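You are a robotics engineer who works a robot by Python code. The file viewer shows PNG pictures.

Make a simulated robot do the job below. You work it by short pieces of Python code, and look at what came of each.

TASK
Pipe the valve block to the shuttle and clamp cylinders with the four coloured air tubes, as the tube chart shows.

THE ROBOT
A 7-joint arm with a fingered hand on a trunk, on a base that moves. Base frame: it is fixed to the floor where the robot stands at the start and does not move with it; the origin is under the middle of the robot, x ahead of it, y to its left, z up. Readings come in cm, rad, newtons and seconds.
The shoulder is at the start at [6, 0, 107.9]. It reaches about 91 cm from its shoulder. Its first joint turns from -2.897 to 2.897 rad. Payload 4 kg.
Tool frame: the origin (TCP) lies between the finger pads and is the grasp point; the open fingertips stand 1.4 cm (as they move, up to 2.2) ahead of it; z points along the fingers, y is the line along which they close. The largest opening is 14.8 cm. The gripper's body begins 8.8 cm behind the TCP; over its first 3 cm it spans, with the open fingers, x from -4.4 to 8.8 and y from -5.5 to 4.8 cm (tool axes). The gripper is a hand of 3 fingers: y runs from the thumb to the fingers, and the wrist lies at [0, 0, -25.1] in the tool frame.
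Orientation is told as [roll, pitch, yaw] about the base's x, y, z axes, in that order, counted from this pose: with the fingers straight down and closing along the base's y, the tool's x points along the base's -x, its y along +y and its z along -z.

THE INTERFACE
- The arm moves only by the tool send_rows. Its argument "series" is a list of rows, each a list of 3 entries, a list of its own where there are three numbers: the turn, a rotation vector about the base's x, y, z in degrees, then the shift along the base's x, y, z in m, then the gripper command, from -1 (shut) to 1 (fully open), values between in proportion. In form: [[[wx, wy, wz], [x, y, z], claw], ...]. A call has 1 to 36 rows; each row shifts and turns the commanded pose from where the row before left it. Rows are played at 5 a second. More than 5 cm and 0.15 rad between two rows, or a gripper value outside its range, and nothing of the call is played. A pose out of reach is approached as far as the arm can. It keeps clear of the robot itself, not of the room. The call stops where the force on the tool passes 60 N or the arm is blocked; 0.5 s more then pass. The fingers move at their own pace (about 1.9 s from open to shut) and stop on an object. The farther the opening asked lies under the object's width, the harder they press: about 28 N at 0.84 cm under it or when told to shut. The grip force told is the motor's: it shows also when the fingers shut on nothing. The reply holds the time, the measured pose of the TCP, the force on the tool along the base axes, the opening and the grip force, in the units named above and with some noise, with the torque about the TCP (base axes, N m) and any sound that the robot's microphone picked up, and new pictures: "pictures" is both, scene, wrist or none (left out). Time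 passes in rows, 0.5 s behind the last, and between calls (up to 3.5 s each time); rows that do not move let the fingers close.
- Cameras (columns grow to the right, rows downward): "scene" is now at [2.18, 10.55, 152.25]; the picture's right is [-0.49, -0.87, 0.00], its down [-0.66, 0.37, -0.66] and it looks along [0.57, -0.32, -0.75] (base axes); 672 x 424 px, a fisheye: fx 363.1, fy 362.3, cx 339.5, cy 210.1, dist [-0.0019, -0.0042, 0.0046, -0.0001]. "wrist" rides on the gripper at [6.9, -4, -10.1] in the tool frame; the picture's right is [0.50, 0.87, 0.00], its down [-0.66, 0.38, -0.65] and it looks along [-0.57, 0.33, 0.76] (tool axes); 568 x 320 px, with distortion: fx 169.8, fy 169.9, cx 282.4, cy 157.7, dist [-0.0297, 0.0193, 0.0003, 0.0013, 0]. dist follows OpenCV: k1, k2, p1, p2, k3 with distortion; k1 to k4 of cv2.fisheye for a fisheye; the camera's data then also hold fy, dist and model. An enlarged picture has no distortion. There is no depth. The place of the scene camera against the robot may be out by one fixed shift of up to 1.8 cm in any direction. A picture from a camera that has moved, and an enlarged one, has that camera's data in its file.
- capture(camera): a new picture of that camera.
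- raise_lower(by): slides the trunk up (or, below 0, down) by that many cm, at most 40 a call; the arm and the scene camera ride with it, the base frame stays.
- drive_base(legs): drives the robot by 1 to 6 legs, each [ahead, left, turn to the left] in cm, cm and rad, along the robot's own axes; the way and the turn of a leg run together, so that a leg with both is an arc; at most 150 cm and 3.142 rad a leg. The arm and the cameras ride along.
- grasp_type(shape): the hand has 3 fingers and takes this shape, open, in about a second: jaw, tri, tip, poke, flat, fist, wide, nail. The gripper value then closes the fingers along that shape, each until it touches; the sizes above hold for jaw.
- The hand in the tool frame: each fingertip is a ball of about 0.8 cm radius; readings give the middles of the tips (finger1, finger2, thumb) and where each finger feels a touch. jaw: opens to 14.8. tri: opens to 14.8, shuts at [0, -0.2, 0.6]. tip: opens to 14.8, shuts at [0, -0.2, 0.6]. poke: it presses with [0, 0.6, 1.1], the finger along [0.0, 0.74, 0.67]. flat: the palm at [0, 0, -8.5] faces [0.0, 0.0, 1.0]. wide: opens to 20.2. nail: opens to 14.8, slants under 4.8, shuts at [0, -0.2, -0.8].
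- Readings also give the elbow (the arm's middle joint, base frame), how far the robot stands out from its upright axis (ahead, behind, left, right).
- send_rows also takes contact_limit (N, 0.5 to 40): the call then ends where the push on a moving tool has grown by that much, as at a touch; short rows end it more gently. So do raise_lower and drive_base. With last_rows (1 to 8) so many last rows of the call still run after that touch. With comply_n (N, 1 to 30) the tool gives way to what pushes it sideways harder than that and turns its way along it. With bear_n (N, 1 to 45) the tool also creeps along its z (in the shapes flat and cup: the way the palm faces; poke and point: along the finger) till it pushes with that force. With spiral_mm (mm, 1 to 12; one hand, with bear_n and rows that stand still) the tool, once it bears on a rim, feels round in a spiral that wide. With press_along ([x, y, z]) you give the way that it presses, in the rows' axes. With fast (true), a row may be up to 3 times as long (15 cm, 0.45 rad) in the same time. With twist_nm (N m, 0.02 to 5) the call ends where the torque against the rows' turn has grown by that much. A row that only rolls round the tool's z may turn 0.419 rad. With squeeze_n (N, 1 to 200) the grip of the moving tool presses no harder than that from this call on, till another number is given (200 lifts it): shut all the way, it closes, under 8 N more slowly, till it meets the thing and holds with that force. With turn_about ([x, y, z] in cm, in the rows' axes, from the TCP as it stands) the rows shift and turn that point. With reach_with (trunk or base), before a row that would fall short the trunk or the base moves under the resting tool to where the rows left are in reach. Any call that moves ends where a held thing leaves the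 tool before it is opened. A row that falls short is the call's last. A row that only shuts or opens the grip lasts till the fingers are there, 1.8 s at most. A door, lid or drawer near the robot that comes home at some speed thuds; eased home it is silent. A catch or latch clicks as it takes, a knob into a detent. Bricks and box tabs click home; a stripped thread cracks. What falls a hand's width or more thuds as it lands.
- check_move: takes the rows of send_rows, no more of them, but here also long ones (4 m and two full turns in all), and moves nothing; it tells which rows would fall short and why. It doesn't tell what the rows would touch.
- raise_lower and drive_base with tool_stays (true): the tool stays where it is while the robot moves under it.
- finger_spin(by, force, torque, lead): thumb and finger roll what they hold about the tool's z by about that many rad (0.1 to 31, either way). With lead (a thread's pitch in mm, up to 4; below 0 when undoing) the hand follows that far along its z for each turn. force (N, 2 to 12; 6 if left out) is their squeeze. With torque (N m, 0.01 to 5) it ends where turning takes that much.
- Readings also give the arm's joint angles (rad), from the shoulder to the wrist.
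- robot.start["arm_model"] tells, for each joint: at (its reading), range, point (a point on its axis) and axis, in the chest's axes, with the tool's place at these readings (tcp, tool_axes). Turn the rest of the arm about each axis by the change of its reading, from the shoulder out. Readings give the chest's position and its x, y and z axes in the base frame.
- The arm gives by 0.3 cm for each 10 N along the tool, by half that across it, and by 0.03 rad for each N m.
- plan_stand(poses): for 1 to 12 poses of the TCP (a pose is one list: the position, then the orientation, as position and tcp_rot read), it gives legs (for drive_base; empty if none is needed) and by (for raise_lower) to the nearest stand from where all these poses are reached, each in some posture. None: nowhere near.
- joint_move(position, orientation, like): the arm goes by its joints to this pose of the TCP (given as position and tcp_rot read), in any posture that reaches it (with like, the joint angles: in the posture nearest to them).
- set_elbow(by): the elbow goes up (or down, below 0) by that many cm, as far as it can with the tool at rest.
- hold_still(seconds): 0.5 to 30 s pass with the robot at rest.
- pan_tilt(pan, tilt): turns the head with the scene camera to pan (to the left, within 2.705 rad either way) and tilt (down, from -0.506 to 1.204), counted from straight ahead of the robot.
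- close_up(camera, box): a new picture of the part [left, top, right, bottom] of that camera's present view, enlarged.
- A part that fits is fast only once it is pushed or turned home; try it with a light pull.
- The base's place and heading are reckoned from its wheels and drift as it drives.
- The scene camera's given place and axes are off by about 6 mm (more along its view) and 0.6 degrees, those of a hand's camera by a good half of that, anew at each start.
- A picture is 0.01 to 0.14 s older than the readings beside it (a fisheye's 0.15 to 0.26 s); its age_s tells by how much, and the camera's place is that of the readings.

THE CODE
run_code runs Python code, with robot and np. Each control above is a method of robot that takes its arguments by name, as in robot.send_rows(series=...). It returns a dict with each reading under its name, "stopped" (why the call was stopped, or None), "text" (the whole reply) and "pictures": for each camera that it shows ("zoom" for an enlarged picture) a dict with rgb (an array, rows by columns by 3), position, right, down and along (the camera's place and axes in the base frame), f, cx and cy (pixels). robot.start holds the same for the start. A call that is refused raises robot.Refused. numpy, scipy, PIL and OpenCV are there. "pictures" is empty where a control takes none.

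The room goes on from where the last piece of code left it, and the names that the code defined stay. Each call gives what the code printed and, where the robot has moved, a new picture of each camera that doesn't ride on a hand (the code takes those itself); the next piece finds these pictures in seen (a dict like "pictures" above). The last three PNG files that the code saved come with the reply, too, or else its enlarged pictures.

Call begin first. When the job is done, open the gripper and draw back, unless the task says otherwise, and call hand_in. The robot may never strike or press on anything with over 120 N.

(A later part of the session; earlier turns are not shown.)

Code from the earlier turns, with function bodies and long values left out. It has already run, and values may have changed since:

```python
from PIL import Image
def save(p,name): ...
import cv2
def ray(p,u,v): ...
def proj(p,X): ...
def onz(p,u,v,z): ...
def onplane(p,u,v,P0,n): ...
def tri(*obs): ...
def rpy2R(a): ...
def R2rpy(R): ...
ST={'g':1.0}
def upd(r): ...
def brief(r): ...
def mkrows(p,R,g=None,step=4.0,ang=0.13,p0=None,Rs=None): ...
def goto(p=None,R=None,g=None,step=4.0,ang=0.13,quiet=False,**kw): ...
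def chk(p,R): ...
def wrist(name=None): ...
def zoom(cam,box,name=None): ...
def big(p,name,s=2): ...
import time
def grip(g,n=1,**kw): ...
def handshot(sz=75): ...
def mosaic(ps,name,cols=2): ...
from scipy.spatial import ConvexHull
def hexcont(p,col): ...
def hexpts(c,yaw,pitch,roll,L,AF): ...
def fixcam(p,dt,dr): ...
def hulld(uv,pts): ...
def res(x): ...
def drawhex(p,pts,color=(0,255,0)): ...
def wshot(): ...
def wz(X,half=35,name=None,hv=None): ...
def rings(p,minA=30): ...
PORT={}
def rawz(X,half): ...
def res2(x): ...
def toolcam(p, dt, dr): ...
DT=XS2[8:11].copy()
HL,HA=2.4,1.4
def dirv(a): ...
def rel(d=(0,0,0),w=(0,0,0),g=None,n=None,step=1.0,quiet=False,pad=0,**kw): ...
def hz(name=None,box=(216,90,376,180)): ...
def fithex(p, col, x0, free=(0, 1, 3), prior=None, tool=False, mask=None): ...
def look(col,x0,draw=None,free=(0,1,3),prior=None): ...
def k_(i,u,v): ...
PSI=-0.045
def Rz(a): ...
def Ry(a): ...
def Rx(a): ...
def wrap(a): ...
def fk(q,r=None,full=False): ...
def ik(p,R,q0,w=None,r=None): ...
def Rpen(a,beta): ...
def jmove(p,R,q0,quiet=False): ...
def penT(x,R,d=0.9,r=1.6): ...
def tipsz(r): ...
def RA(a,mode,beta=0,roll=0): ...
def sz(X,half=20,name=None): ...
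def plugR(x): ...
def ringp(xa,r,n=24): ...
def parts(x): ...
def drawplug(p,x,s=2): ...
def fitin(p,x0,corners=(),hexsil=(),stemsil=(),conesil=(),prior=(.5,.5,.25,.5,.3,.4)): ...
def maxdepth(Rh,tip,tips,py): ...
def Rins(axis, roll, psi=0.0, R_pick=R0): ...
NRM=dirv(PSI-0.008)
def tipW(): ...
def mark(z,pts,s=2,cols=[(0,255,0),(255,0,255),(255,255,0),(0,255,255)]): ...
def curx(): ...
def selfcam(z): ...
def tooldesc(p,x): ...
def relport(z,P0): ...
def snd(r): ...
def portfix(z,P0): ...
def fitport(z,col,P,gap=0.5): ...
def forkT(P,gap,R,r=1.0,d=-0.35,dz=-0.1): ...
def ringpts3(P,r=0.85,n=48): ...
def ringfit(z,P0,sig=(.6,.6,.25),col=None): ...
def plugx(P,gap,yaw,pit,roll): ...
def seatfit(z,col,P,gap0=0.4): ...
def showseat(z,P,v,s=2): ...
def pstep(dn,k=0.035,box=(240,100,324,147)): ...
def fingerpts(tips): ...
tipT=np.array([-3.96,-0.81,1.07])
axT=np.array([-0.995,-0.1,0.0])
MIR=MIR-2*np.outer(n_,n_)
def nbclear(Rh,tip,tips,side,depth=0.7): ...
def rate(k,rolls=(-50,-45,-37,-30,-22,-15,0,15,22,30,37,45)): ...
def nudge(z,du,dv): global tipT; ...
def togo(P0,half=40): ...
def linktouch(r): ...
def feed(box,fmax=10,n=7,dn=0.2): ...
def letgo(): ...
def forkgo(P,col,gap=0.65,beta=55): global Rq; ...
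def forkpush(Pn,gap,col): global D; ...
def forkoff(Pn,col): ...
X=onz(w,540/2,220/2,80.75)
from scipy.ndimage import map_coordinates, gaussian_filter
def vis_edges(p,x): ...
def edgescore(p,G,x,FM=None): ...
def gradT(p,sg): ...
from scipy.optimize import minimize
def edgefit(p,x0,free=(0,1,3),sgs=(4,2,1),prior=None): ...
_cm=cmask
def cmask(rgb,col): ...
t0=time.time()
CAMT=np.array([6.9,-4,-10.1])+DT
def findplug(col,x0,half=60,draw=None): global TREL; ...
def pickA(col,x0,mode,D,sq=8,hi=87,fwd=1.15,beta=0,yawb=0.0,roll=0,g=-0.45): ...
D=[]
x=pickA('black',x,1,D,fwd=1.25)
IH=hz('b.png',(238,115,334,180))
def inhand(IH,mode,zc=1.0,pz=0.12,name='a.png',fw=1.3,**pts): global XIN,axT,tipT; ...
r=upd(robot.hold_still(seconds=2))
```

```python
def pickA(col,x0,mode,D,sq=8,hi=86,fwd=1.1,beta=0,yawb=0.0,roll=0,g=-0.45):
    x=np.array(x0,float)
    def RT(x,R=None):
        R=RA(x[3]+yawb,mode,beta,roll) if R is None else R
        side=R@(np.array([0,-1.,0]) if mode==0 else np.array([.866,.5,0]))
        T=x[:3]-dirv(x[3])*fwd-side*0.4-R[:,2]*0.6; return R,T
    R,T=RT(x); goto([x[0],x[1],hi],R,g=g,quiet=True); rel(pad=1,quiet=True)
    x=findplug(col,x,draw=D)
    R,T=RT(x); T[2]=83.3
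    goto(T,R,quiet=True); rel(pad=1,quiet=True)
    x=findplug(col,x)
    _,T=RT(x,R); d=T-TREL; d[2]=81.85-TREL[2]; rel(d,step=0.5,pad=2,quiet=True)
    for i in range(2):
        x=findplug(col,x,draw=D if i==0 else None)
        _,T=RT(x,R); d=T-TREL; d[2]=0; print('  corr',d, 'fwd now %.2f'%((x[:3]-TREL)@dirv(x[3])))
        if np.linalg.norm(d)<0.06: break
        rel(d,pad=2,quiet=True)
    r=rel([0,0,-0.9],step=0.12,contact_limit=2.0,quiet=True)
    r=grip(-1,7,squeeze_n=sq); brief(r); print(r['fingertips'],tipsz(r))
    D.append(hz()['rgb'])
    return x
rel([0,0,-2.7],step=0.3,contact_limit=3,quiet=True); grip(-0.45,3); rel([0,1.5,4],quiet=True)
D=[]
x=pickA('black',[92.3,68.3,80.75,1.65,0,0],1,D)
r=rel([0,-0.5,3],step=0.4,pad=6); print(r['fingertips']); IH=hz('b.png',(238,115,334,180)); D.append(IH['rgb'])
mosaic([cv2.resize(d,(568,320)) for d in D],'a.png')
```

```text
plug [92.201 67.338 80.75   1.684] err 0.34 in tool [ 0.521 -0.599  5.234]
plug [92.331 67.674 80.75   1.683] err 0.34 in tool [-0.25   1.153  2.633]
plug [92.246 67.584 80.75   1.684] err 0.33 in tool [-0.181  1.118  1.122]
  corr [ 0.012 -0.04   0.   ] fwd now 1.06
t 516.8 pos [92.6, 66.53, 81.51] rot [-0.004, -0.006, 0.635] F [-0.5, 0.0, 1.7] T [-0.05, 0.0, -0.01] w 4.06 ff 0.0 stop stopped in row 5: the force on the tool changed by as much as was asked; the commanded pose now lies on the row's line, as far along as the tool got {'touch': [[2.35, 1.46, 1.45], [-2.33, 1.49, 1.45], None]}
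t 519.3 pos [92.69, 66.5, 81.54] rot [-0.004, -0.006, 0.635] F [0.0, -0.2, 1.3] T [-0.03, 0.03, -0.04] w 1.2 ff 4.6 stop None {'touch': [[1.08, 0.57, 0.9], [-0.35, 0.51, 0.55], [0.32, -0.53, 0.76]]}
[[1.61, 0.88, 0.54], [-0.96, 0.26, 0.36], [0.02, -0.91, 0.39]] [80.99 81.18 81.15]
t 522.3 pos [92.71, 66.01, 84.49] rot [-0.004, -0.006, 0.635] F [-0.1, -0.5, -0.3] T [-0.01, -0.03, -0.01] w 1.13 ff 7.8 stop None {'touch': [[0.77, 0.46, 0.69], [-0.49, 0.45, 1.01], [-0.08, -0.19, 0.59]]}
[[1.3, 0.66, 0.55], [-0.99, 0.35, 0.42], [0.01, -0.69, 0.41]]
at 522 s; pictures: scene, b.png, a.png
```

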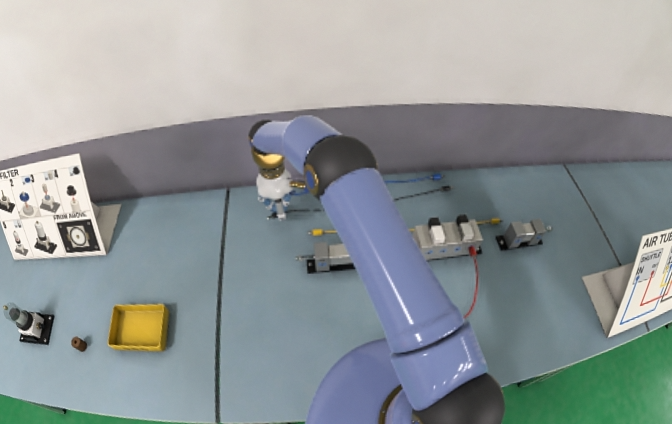

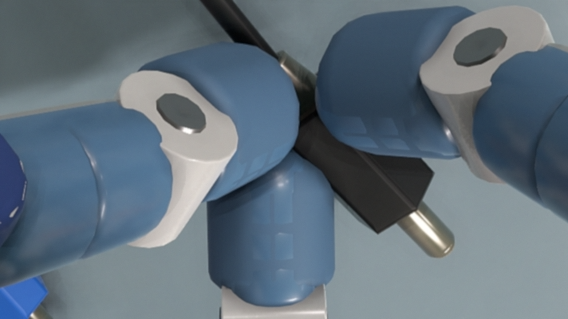

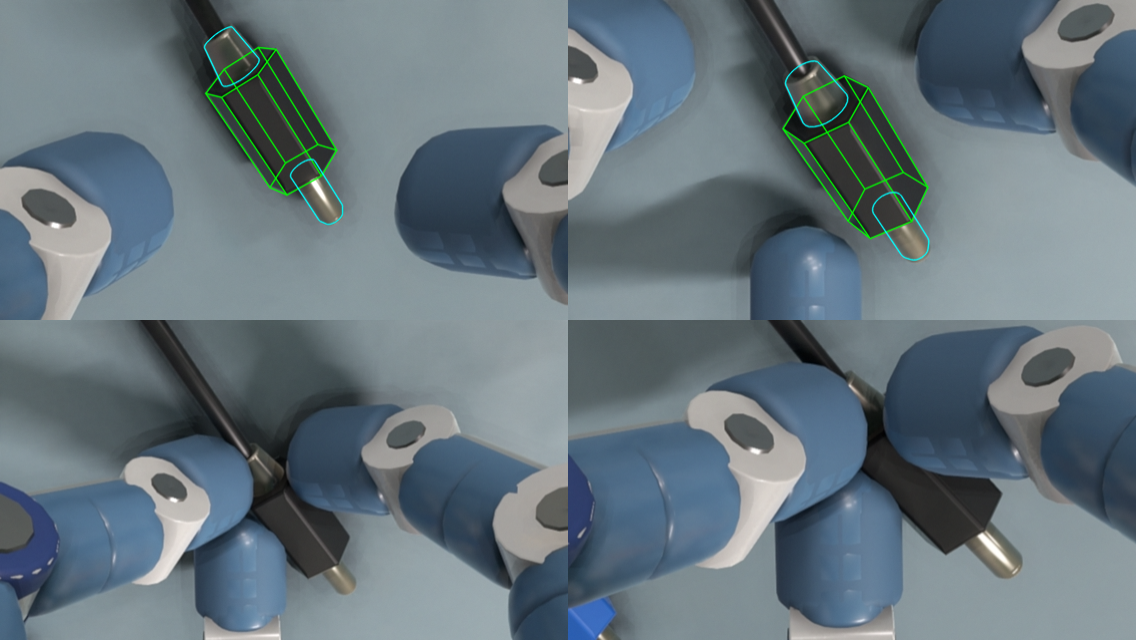

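```python
Rg=ST['R'].copy()
def path(wps,step=1.5,ang=0.06):
    rows=[];p0=ST['p'];Rs=ST['R']
    for p_,R_ in wps: rows+=mkrows(np.array(p_,float),R_,step=step,ang=ang,p0=p0,Rs=Rs); p0=np.array(p_,float);Rs=R_
    return rows
def run(wps,step=1.5,ang=0.06,**kw):
    rows=path(wps,step,ang)
    for i in range(0,len(rows),36):
        r=upd(robot.send_rows(series=rows[i:i+36],**kw))
        if r['stopped']: break
    brief(r); print(r['joint angles'],r['elbow']); return r
def tilt(d): return Ry(-np.radians(d))@Rg
WP=[([92.5,63,96],tilt(5)),([92.5,49,112],tilt(25)),([93,32,126],tilt(45)),([93,24,137],tilt(55)),([92,21,146],tilt(60))]
c=robot.check_move(series=path(WP,8,0.3)); print(c['text'])
if 'every row' in c['text']:
    run(WP[:3]); S=robot.capture(camera='scene')['pictures']['scene']; save(S,'a.png')
    run(WP[3:])
    r=robot.pan_tilt(pan=-0.5,tilt=0.6)
```

```text
every row is in reach
fingertips at the last pose, as now bent (base frame): [[91.7, 20.8, 144.6], [92.6, 21.8, 146.4], [92.5, 20.4, 146.2]]
t 531.4 pos [92.95, 31.97, 126.02] rot [-0.538, -0.604, 0.809] F [0.5, -0.4, -0.2] T [0.02, -0.01, 0.02] w 1.12 ff 8.1 stop None {'touch': [[0.81, 0.58, 0.86], [-0.52, 0.37, 1.11], [-0.17, -0.24, 0.56]]}
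[0.559, 0.216, 0.3, 1.569, 0.262, 0.623, -2.667] [44.15, 41.12, 146.6]
t 536.3 pos [91.69, 20.92, 146.14] rot [-0.81, -0.781, 0.98] F [-0.3, 0.4, 0.3] T [0.03, -0.02, -0.01] w 1.02 ff 8.1 stop None {'touch': [[0.76, 0.57, 0.8], [-0.51, 0.37, 1.0], None]}
[0.794, 0.302, 0.298, 0.991, 0.499, 0.96, -2.859] [44.12, 36.78, 145.82]
at 538 s; pictures: scene, a.png
```

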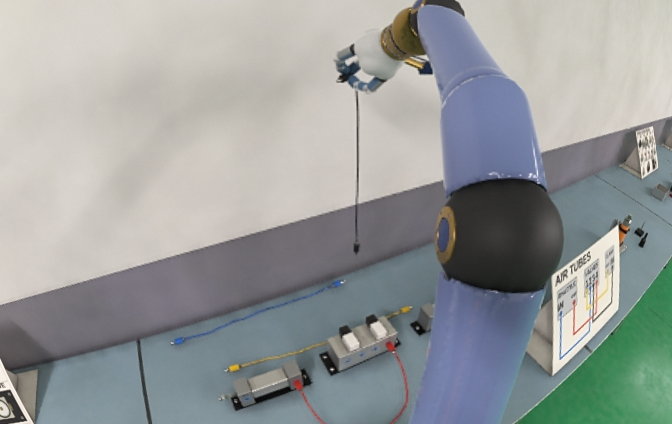

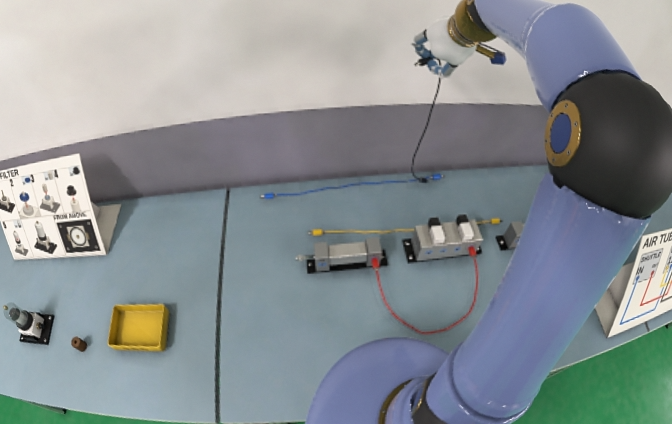

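```python
r=upd(robot.drive_base(legs=[[-10,-10,0]])); r=upd(robot.drive_base(legs=[[-11,-12,0]])); brief(r); print(r['robot x, y, heading'])
run([([64,4,137],tilt(45))],step=1.0)
r=upd(robot.hold_still(seconds=3))
r=robot.pan_tilt(pan=-0.25,tilt=0.8); save(r['pictures']['scene'],'a.png')
big(wshot(),'b.png')
```

```text
t 544.6 pos [69.81, -1.68, 146.18] rot [-0.81, -0.784, 0.976] F [0.6, 0.2, -0.6] T [0.02, -0.02, -0.03] w 1.04 ff 8.2 stop None {'touch': [[0.79, 0.62, 0.81], [-0.51, 0.43, 0.97], None]}
[6.79, 23.67, -0.024]
t 548.2 pos [63.9, 4.16, 136.97] rot [-0.546, -0.609, 0.81] F [0.8, -0.3, -0.1] T [0.02, -0.01, 0.0] w 1.03 ff 8.3 stop None {'touch': [[0.84, 0.65, 0.84], [-0.45, 0.36, 1.02], None]}
[0.768, 0.093, 0.288, 1.388, 0.398, 0.979, -2.82] [18.3, 19.63, 147.89]
at 553 s; pictures: scene, a.png, b.png
```

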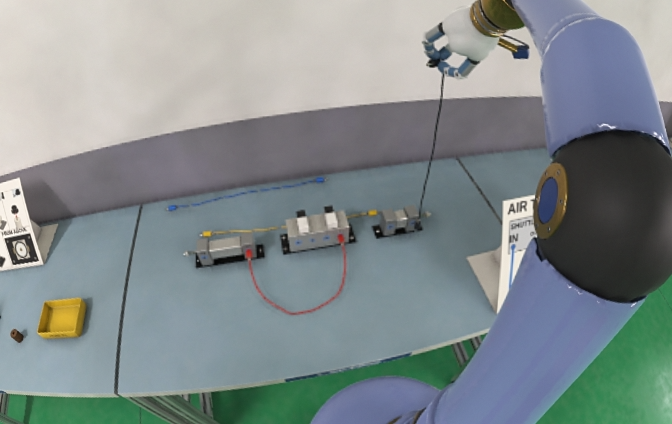

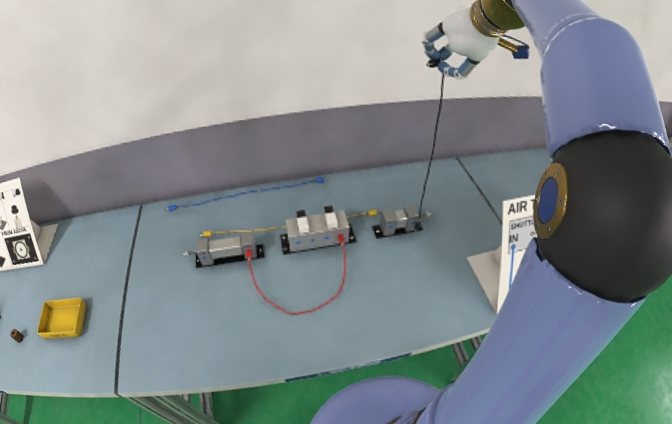

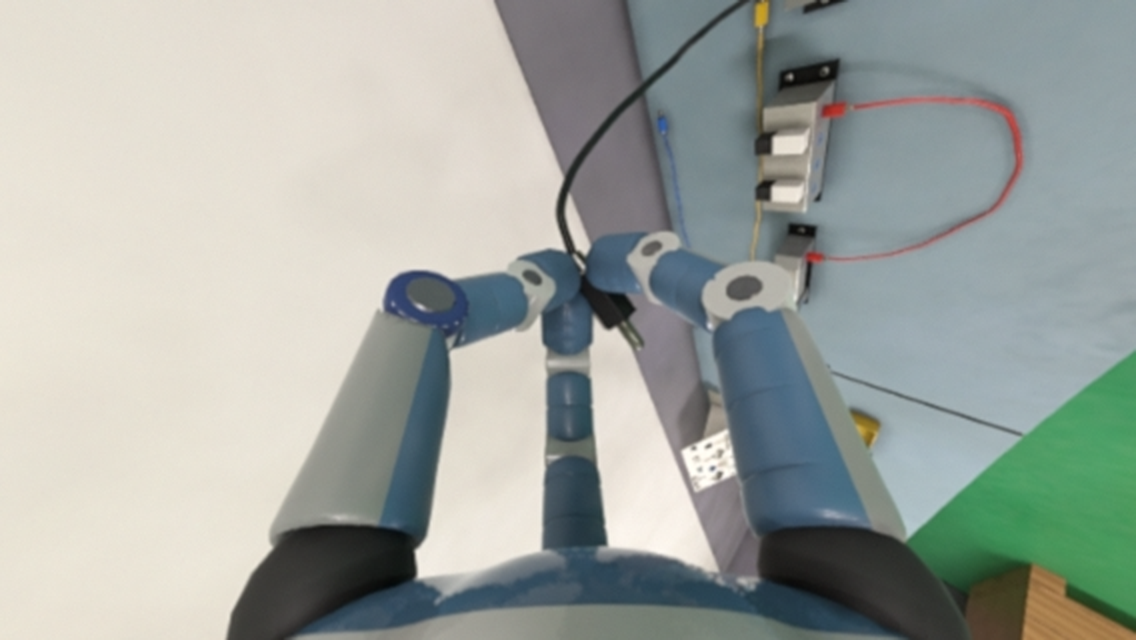

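```python
def yawd(a,t=0): return Ry(-np.radians(t))@Rz(a)@Rg
run([([62,4,130],tilt(38)),([56,9,121],yawd(-0.1,25)),([50,17,108],yawd(-0.4,8)),([51,23,97],yawd(-1.0)),([59,25,88],yawd(-1.5))],step=1.0,ang=0.06)
IH=hz('b.png',(238,115,334,180)); print(ST['r']['fingertips'])
```

```text
t 566.5 pos [59.1, 24.94, 87.95] rot [-0.008, -0.011, -0.861] F [-0.6, 0.2, 0.1] T [0.0, 0.0, -0.02] w 1.05 ff 7.9 stop None {'touch': [[0.87, 0.6, 0.79], [-0.53, 0.41, 1.0], None]}
[0.073, 0.728, 0.168, 1.817, -0.213, 0.614, -0.503] [37.65, 21.91, 137.7]
[[1.3, 0.66, 0.55], [-0.9, 0.3, 0.45], [-0.04, -0.53, 0.29]]
at 566 s; pictures: scene, b.png
```

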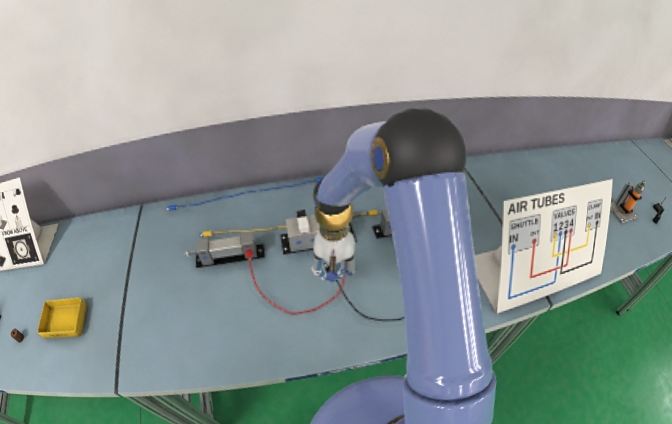

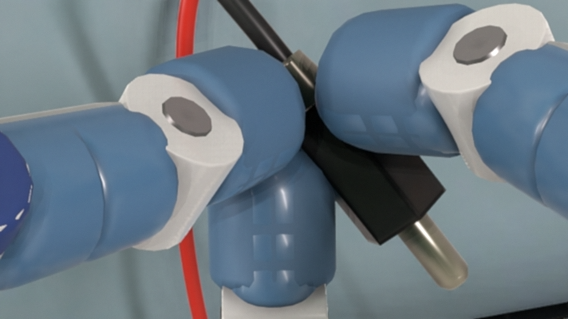

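```python
xi=inhand(IH,1,fw=1.2,pz=.15,zc=0.8,corners=[(445,189),(421,219),(380,245)],hexsil=[(350,217),(430,168)],stemsil=[(427,216),(466,266),(466,279),(453,289),(440,285),(400,236)],conesil=[(299,51),(285,62),(314,64)])
rate('V3')
```

```text
cost 10.3
centre [0.079 1.337 0.591] axis [-0.239  0.863 -0.445] tip [-0.543  3.581 -0.566]
mirrored [-3.372 -1.319 -0.566] [-0.867 -0.224 -0.445]
(-50, -45, -37, -30, -22, -15, 0, 15, 22, 30, 37, 45)
V3 [-2.24 -1.95 -1.62 -1.69 -1.76 -1.9  -1.8  -2.22 -2.47 -2.76 -2.68 -2.53]
nb -1 [ 1.98  1.86  1.69  1.51  1.24  0.96  0.22 -0.54 -0.89 -1.39 -1.71 -1.33]
nb 1 [-1.36 -1.67 -1.47 -1.02 -0.6  -0.25  0.54  1.22  1.47  1.7   1.85  2.  ]
at 566 s; pictures: a.png
```

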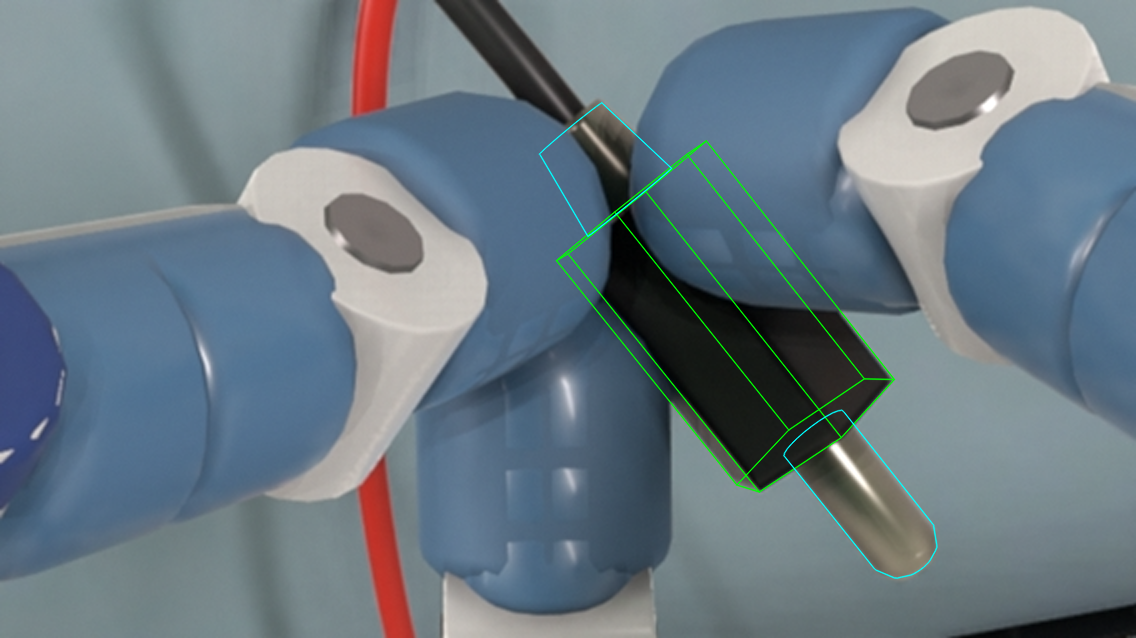

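```python
def laydown(P,R):
    goto([P[0],P[1],84.5],R,step=1,ang=0.08,quiet=True)
    rel([0,0,-3.2],step=0.2,contact_limit=2.5,quiet=True); grip(-0.45,3); rel([0,0,4.5],quiet=True,pad=1)
laydown([61,28],RA(0.1,1))
D=[]
x=findplug('black',[62.2,28.3,80.75,0.2,0,0],draw=D)
x=pickA('black',x,0,D,fwd=1.15)
r=rel([0,0,3],step=0.4,pad=6); print(r['fingertips']); IH=hz('b.png',(232,115,328,180)); D.append(IH['rgb'])
mosaic([cv2.resize(d,(568,320)) for d in D[1:]],'a.png')
```

```text
t 571.5 pos [61.06, 28.01, 81.96] rot [0.003, 0.004, -0.947] F [0.0, -0.2, 2.1] T [0.05, 0.01, -0.02] w 1.07 ff 7.7 stop stopped in row 15: the force on the tool changed by as much as was asked; the commanded pose now lies on the row's line, as far along as the tool got {'touch': [[0.82, 0.58, 0.74], [-0.54, 0.39, 1.05], None]}
plug [60.032 27.782 80.75   0.538] err 0.31 in tool [ 0.599 -0.844  5.747]
plug [60.122 28.031 80.75   0.538] err 0.32 in tool [-0.204  0.157  5.272]
plug [60.033 27.941 80.75   0.532] err 0.31 in tool [-0.974 -0.382  2.287]
plug [60.077 27.935 80.75   0.533] err 0.31 in tool [-1.217 -0.455  1.218]
  corr [ 0.087 -0.017  0.   ] fwd now 1.22
plug [59.968 27.792 80.75   0.531] err 0.31 in tool [-1.064 -0.343  1.157]
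  corr [-0.103  0.003  0.   ] fwd now 1.07
t 584.1 pos [58.74, 27.68, 81.55] rot [-0.003, -0.001, 0.533] F [-0.1, 0.4, 0.6] T [0.01, 0.0, 0.0] w 4.13 ff 0.1 stop stopped in row 8: the force on the tool changed by as much as was asked; the commanded pose now lies on the row's line, as far along as the tool got {'touch': [[2.21, 1.5, 1.51], [-2.26, 1.5, 1.48], None]}
t 586.6 pos [58.75, 27.67, 81.52] rot [-0.003, -0.001, 0.533] F [-0.5, -0.2, -0.2] T [0.01, -0.02, -0.01] w 1.13 ff 6.0 stop None {'touch': [[-0.4, 0.09, 0.44], None, [-0.21, -0.85, 0.6]]}
[[-0.08, 0.14, 0.42], [-1.17, 0.76, 0.33], [0.06, -1.52, 0.52]] [81.1  81.19 81.  ]
t 589.6 pos [58.85, 27.63, 84.49] rot [-0.003, -0.001, 0.533] F [-0.6, 0.2, 0.7] T [-0.02, 0.01, 0.01] w 1.04 ff 5.4 stop None {'touch': [[-0.34, 0.15, 0.64], None, [-0.19, -0.9, 0.74]]}
[[-0.08, 0.14, 0.42], [-1.24, 0.77, 0.4], [0.06, -1.52, 0.52]]
at 590 s; pictures: scene, b.png, a.png
```

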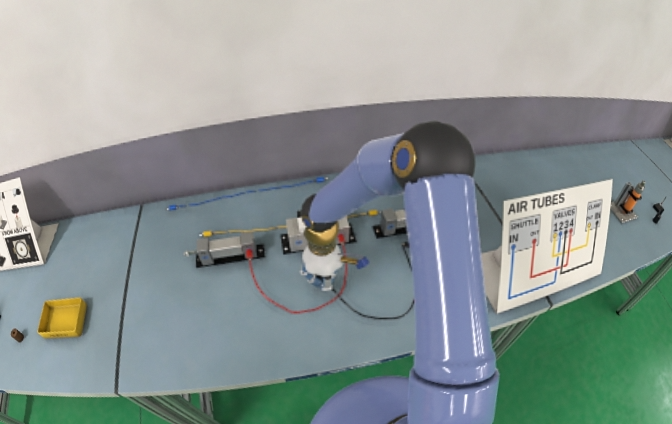

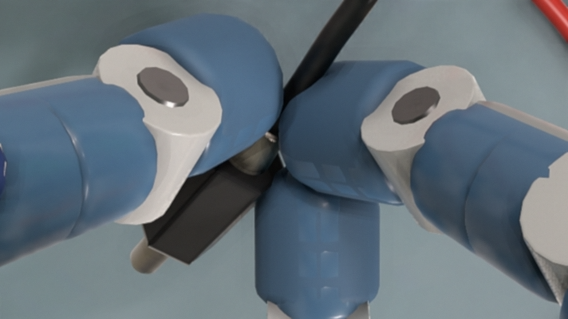

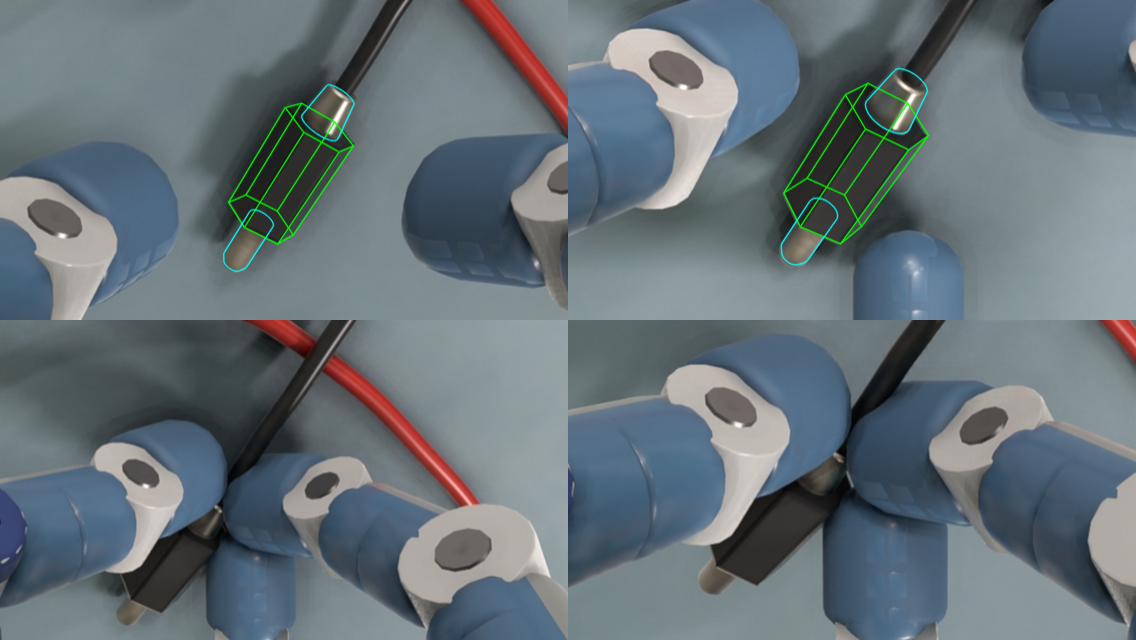

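```python
rel([0,0,-3.2],step=0.25,contact_limit=2.5,quiet=True); grip(-0.45,3); rel([1,0.5,4.5],quiet=True,pad=1)
D=[]
x=findplug('black',[60.8,28.3,80.75,0.5,0,0],draw=D)
x=pickA('black',x,0,D,fwd=0.97)
r=rel([0,0,3],step=0.4,pad=6); print(r['fingertips']); IH=hz('b.png',(232,115,328,180)); D.append(IH['rgb'])
mosaic([cv2.resize(d,(568,320)) for d in D[1:]],'a.png')
```

```text
t 592.9 pos [58.77, 27.62, 81.5] rot [-0.005, -0.001, 0.534] F [-0.4, -0.5, 1.4] T [-0.04, -0.02, -0.01] w 1.05 ff 5.0 stop stopped in row 13: the force on the tool changed by as much as was asked; the commanded pose now lies on the row's line, as far along as the tool got {'touch': [[-0.31, 0.16, 0.49], None, [-0.06, -1.07, 0.86]]}
plug [61.201 28.055 80.75   0.481] err 0.32 in tool [-1.02  -0.752  5.238]
plug [61.163 28.135 80.75   0.481] err 0.32 in tool [0.026 0.185 5.205]
plug [61.198 28.066 80.75   0.478] err 0.32 in tool [-1.076 -0.49   2.376]
plug [61.2   28.067 80.75   0.478] err 0.32 in tool [-0.995 -0.38   1.04 ]
  corr [0.01 0.04 0.  ] fwd now 1.00
t 601.2 pos [60.16, 27.87, 81.57] rot [0.006, -0.003, 0.484] F [0.4, -0.1, 2.3] T [-0.08, -0.04, 0.0] w 4.07 ff 0.0 stop stopped in row 7: the force on the tool changed by as much as was asked; the commanded pose now lies on the row's line, as far along as the tool got {'touch': [None, None, [0.13, -2.96, 1.47]]}
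t 603.3 pos [59.99, 27.84, 81.52] rot [0.008, 0.0, 0.484] F [0.0, -0.9, 2.9] T [-0.03, -0.03, 0.03] w 1.39 ff 4.4 stop None {'touch': [[0.58, 0.23, 0.77], [-0.9, 0.37, 0.75], [-0.15, -1.11, 0.93]]}
[[0.81, 0.73, 0.49], [-1.01, 0.94, 0.37], [-0.06, -1.44, 0.66]] [81.04 81.16 80.85]
t 606.3 pos [60.11, 28.0, 84.42] rot [0.008, 0.0, 0.484] F [0.0, -0.7, -0.4] T [0.01, 0.01, -0.03] w 1.24 ff 5.8 stop None {'touch': [[0.23, 0.34, 1.21], [-1.04, 0.41, 1.02], [-0.2, -0.71, 0.78]]}
[[0.41, 0.42, 0.25], [-1.08, 0.76, 0.51], [-0.01, -1.24, 0.45]]
at 606 s; pictures: scene, b.png, a.png
```

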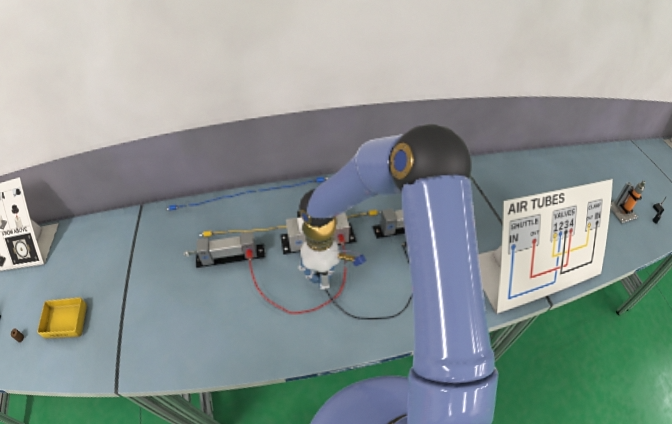

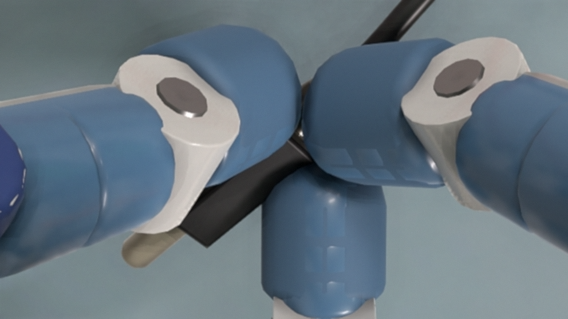

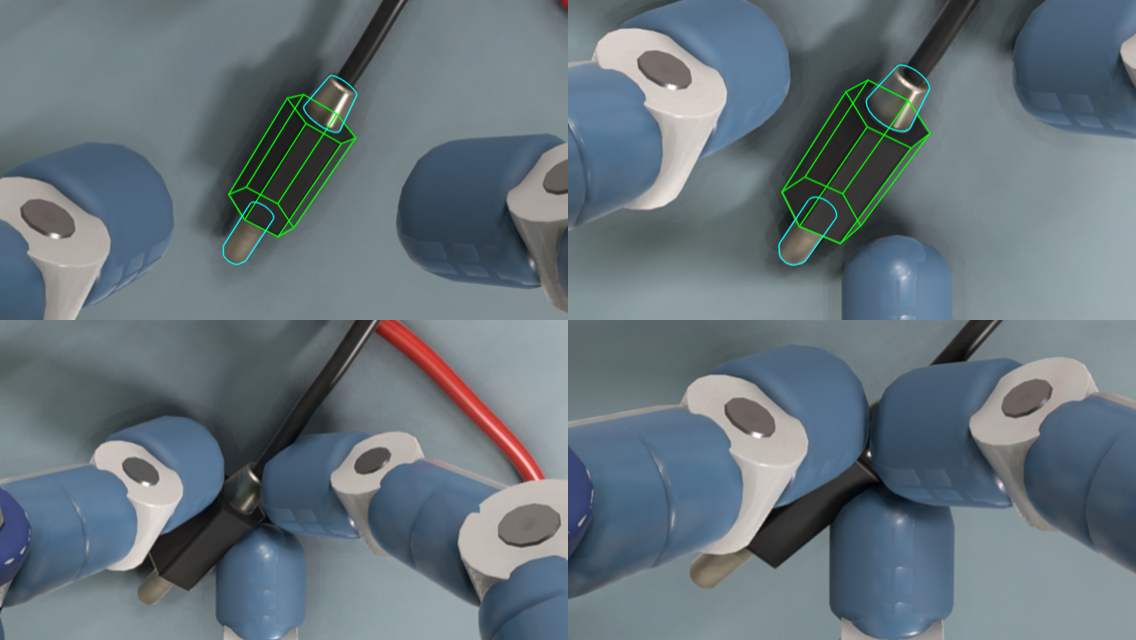

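```python
r=upd(robot.hold_still(seconds=3)); brief(r); print(r['fingertips'])
IH2=hz('b.png',(232,115,328,180))
xi=inhand(IH,0,fw=1.4,pz=.15,zc=0.9,corners=[(207,247),(180,228),(289,140),(311,160)],hexsil=[(240,220),(258,205)],stemsil=[(122,250),(127,263),(140,267),(160,254),(180,238),(133,235)])
rate('V3',(-45,-30,0,8,12,15,18,22,30))
```

```text
t 609.3 pos [60.11, 27.99, 84.42] rot [0.008, 0.0, 0.484] F [0.3, 0.1, -0.5] T [0.0, 0.03, -0.01] w 1.24 ff 5.3 stop None {'touch': [[0.28, 0.29, 1.21], [-0.94, 0.35, 1.0], [-0.25, -0.71, 0.78]]}
[[0.41, 0.42, 0.25], [-1.08, 0.76, 0.51], [-0.01, -1.24, 0.45]]
cost 16.9
centre [-1.927 -0.535  1.363] axis [-0.903 -0.348 -0.25 ] tip [-4.276 -1.441  0.712]
mirrored [-4.276 -1.441  0.712] [-0.903 -0.348 -0.25 ]
(-45, -30, 0, 8, 12, 15, 18, 22, 30)
V3 [-0.97 -0.76 -0.05  1.11  1.09  0.88  0.47  0.22  0.21]
nb -1 [ 2.64  2.19  0.99  0.55  0.32  0.15 -0.03 -0.28 -0.79]
nb 1 [-1.33 -0.47  1.22  1.58  1.74  1.85  1.95  2.08  2.29]
at 609 s; pictures: scene, b.png, a.png
```

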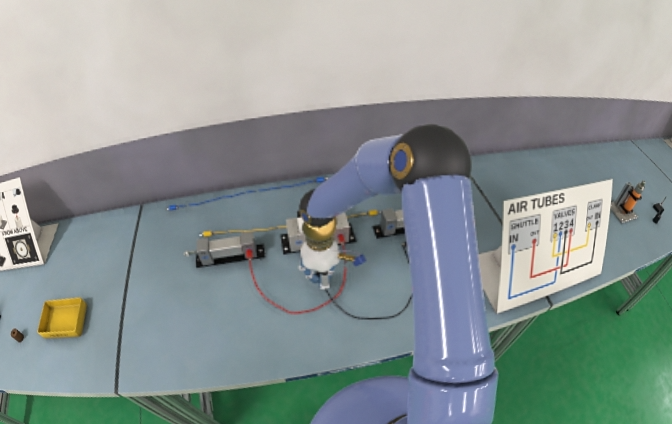

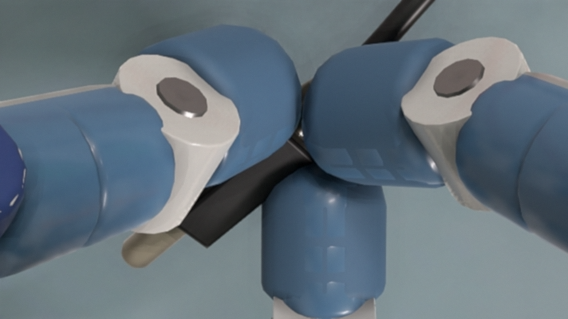

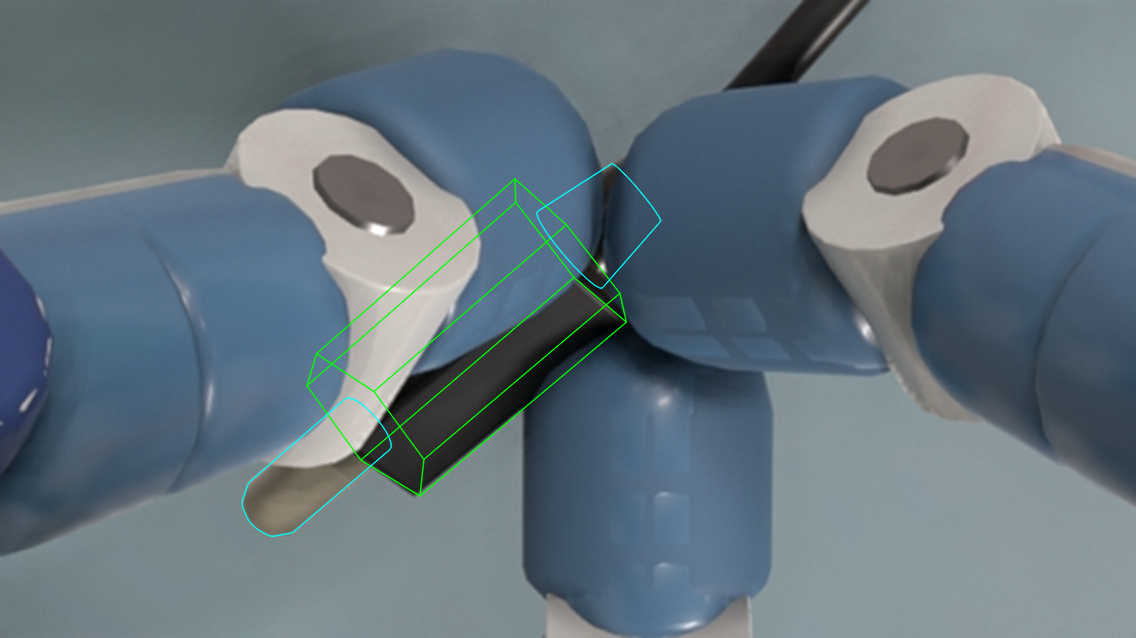

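```python
def pickA(col,x0,mode,D,sq=6,hi=86,fwd=0.9,beta=0,yawb=0.0,roll=0,g=-0.5,press=0.15):
    x=np.array(x0,float)
    def RT(x,R=None):
        R=RA(x[3]+yawb,mode,beta,roll) if R is None else R
        side=R@(np.array([0,-1.,0]) if mode==0 else np.array([.866,.5,0]))
        T=x[:3]-dirv(x[3])*fwd-side*0.4-R[:,2]*0.6; return R,T
    R,T=RT(x); goto([x[0],x[1],hi],R,g=g,quiet=True); rel(pad=1,quiet=True)
    x=findplug(col,x,draw=D)
    R,T=RT(x); T[2]=83.3
    goto(T,R,quiet=True); rel(pad=1,quiet=True)
    x=findplug(col,x)
    _,T=RT(x,R); d=T-TREL; d[2]=81.85-TREL[2]; rel(d,step=0.5,pad=2,quiet=True)
    for i in range(2):
        x=findplug(col,x,draw=D if i==0 else None)
        _,T=RT(x,R); d=T-TREL; d[2]=0; print('  corr',d, 'fwd now %.2f'%((x[:3]-TREL)@dirv(x[3])))
        if np.linalg.norm(d)<0.08: break
        rel(d,pad=2,quiet=True)
    r=rel([0,0,-0.9],step=0.12,contact_limit=2.0,quiet=True)
    r=rel([0,0,-press],g=-0.7,n=2,pad=2,quiet=True)
    r=rel([0,0,-0.12],g=-1,n=4,pad=7,squeeze_n=sq); print(r['fingertips'],tipsz(r),r.get('mean force'))
    D.append(hz()['rgb'])
    return x
rel([0,0,-3.2],step=0.25,contact_limit=2.5,quiet=True); grip(-0.45,3); rel([1,0.5,4.5],quiet=True,pad=1)
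D=[]
x=findplug('black',[61.3,28.0,80.75,0.35,0,0],draw=D)
x=pickA('black',x,0,D)
r=rel([0,0,3],step=0.4,pad=8); print(r['fingertips']); IH=hz('b.png',(232,115,328,180)); D.append(IH['rgb'])
mosaic([cv2.resize(d,(568,320)) for d in D[1:]],'a.png')
```

```text
t 612.3 pos [60.08, 27.89, 81.82] rot [0.009, 0.0, 0.484] F [0.7, -0.4, -0.5] T [0.01, 0.03, 0.01] w 1.14 ff 7.3 stop stopped in row 12: the force on the tool changed by as much as was asked; the commanded pose now lies on the row's line, as far along as the tool got {'touch': [[0.16, 0.25, 1.14], [-1.07, 0.26, 1.14], [-0.35, -0.67, 0.74]]}
plug [59.746 28.758 80.75   0.391] err 0.32 in tool [1.104 0.886 5.661]
plug [59.878 28.839 80.75   0.396] err 0.32 in tool [ 0.031 -0.007  5.299]
plug [59.864 28.879 80.75   0.396] err 0.31 in tool [-1.003 -0.56   2.481]
plug [59.778 28.832 80.75   0.389] err 0.31 in tool [-0.799 -0.304  1.162]
  corr [-0.141  0.047  0.   ] fwd now 0.79
plug [59.783 28.785 80.75   0.389] err 0.31 in tool [-0.972 -0.501  1.121]
  corr [ 0.094 -0.069  0.   ] fwd now 0.96
t 622.7 pos [58.97, 28.81, 81.48] rot [-0.001, 0.008, 0.39] F [-0.8, 0.0, 0.9] T [-0.03, 0.01, 0.0] w 3.61 ff 0.0 stop stopped in row 6: the force on the tool changed by as much as was asked; the commanded pose now lies on the row's line, as far along as the tool got {'touch': [None, None, [-0.28, -2.92, 1.48]]}
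t 627.0 pos [58.9, 28.72, 81.54] rot [-0.001, 0.006, 0.39] F [-0.2, 0.4, 5.4] T [-0.02, -0.04, 0.0] w 1.84 ff 4.7 stop None {'touch': [[0.71, 0.2, 0.56], [-1.12, 0.2, 0.71], [-0.11, -1.23, 0.79]]}
[[0.92, 0.68, 0.37], [-1.17, 0.88, 0.34], [0.02, -1.72, 0.51]] [81.17 81.19 81.03] [-0.62, -0.25, 5.19]
t 630.3 pos [58.81, 28.81, 84.32] rot [0.001, 0.008, 0.39] F [0.5, 0.3, -0.2] T [0.0, -0.01, -0.03] w 1.41 ff 5.8 stop None {'touch': [[0.73, 0.1, 1.09], [-0.86, 0.24, 1.22], [-0.15, -0.88, 0.75]]}
[[0.73, 0.65, 0.39], [-0.9, 0.78, 0.41], [0.03, -1.51, 0.41]]
at 630 s; pictures: scene, b.png, a.png
```

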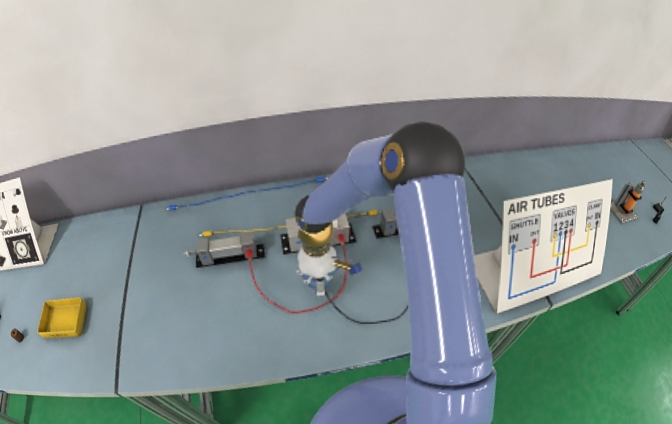

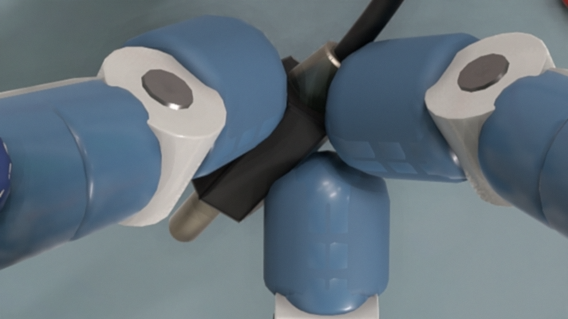

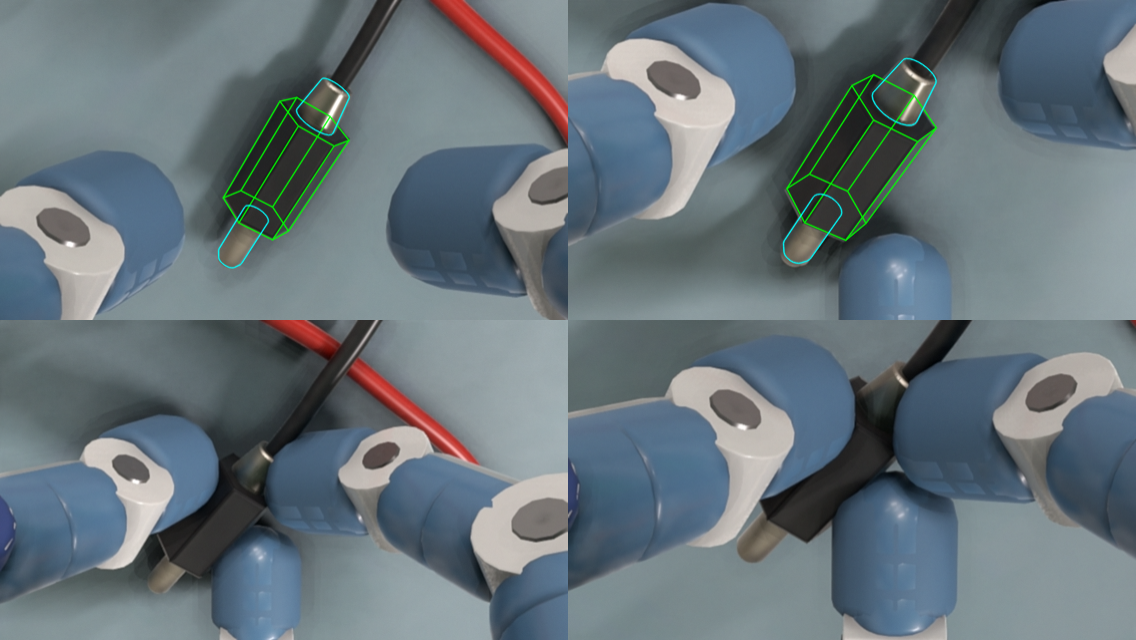

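```python
xi=inhand(IH,0,fw=1.0,pz=.15,zc=0.95,corners=[(239,222),(199,199),(193,181),(290,56)],hexsil=[(258,205)],stemsil=[(169,226),(173,238),(186,242),(205,227),(220,212),(180,209)],conesil=[(310,56),(328,42),(340,62)])
rate('V3',(-45,-30,0,8,12,15,18,22,30))
```

```text
cost 107.9
centre [-1.187 -0.362  1.477] axis [-0.984 -0.155 -0.085] tip [-3.746 -0.765  1.256]
mirrored [-3.746 -0.765  1.256] [-0.984 -0.155 -0.085]
(-45, -30, 0, 8, 12, 15, 18, 22, 30)
V3 [-1.   -1.   -0.33  0.7   0.73  0.75  0.78  0.81  0.87]
nb -1 [ 2.49  2.05  0.97  0.57  0.35  0.18 -0.   -0.24 -0.75]
nb 1 [-1.41 -0.5   1.16  1.48  1.62  1.72  1.8   1.91  2.12]
at 630 s; pictures: a.png
```

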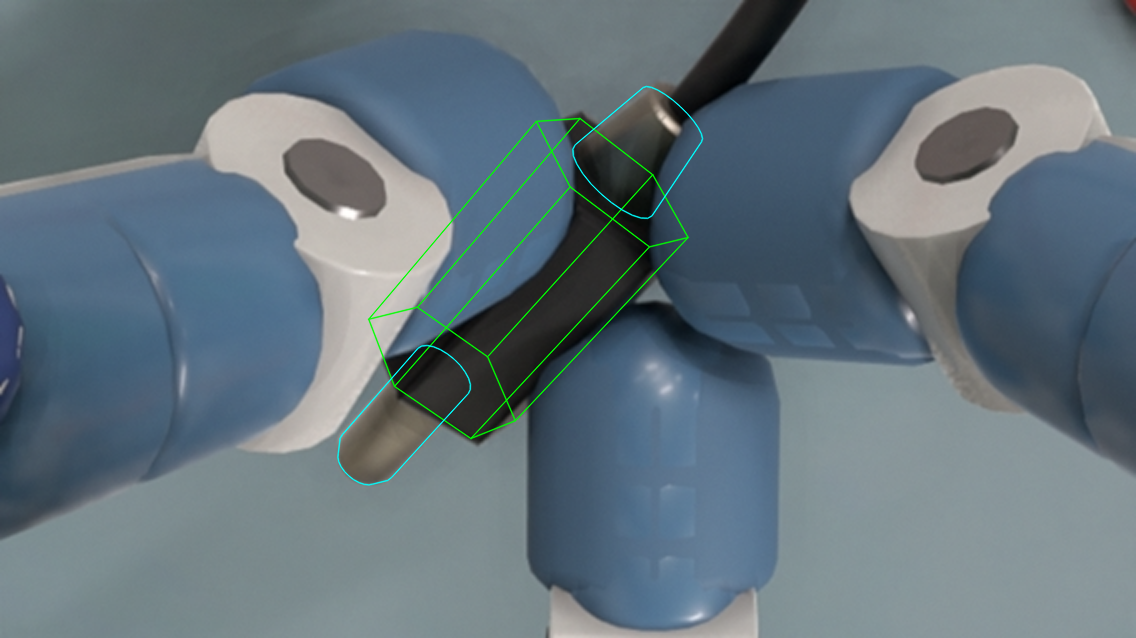

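```python
xi=inhand(IH,0,fw=1.0,pz=.15,zc=0.95,corners=[(239,222),(199,199),(290,56)],hexsil=[(258,205)],stemsil=[(169,226),(173,238),(186,242),(205,227),(220,212),(180,209)],conesil=[(310,56),(328,42),(340,62)],name='b.png')
rate('V3',(0,8,12,15,18,22,30))
ax_=axT.copy(); ax_[2]*=0.5
Ri=Rins(ax_/np.linalg.norm(ax_),14,PSI-0.008)
goto([60,27,86],quiet=True,step=1)
goto(PORT['V3']-NRM*3.5-Ri@tipT,Ri,step=0.8,ang=0.06); rel(pad=2,quiet=True); print(ST['r']['joint angles'],ST['r']['fingertips'])
z=wz(PORT['V3']-NRM*2.2,55); print(rings(z))
Image.fromarray(drawplug(selfcam(z),curx())).save('a.png')
```

```text
cost 27.0
centre [-1.083 -0.412  1.267] axis [-0.989 -0.145 -0.04 ] tip [-3.653 -0.789  1.163]
mirrored [-3.653 -0.789  1.163] [-0.989 -0.145 -0.04 ]
(0, 8, 12, 15, 18, 22, 30)
V3 [-0.25  0.68  0.71  0.73  0.74  0.77  0.82]
nb -1 [ 0.85  0.45  0.23  0.06 -0.12 -0.35 -0.86]
nb 1 [0.97 1.29 1.43 1.52 1.6  1.7  1.9 ]
t 633.6 pos [65.95, 23.77, 85.12] rot [0.246, -0.027, 0.096] F [-0.1, -0.5, -0.9] T [0.0, 0.01, -0.02] w 1.38 ff 6.2 stop None {'touch': [[0.64, 0.07, 1.07], [-0.85, 0.17, 1.14], [-0.07, -0.87, 0.89]]}
[0.457, 1.037, 0.572, 1.475, -0.347, 0.778, -1.567] [[0.73, 0.65, 0.39], [-0.88, 0.7, 0.39], [0.03, -1.51, 0.41]]
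[[217.481 228.234  87.875  66.289]
 [378.121 264.254  77.331  51.009]
 [550.863  47.464  22.878  11.827]]
at 634 s; pictures: scene, b.png, a.png
```

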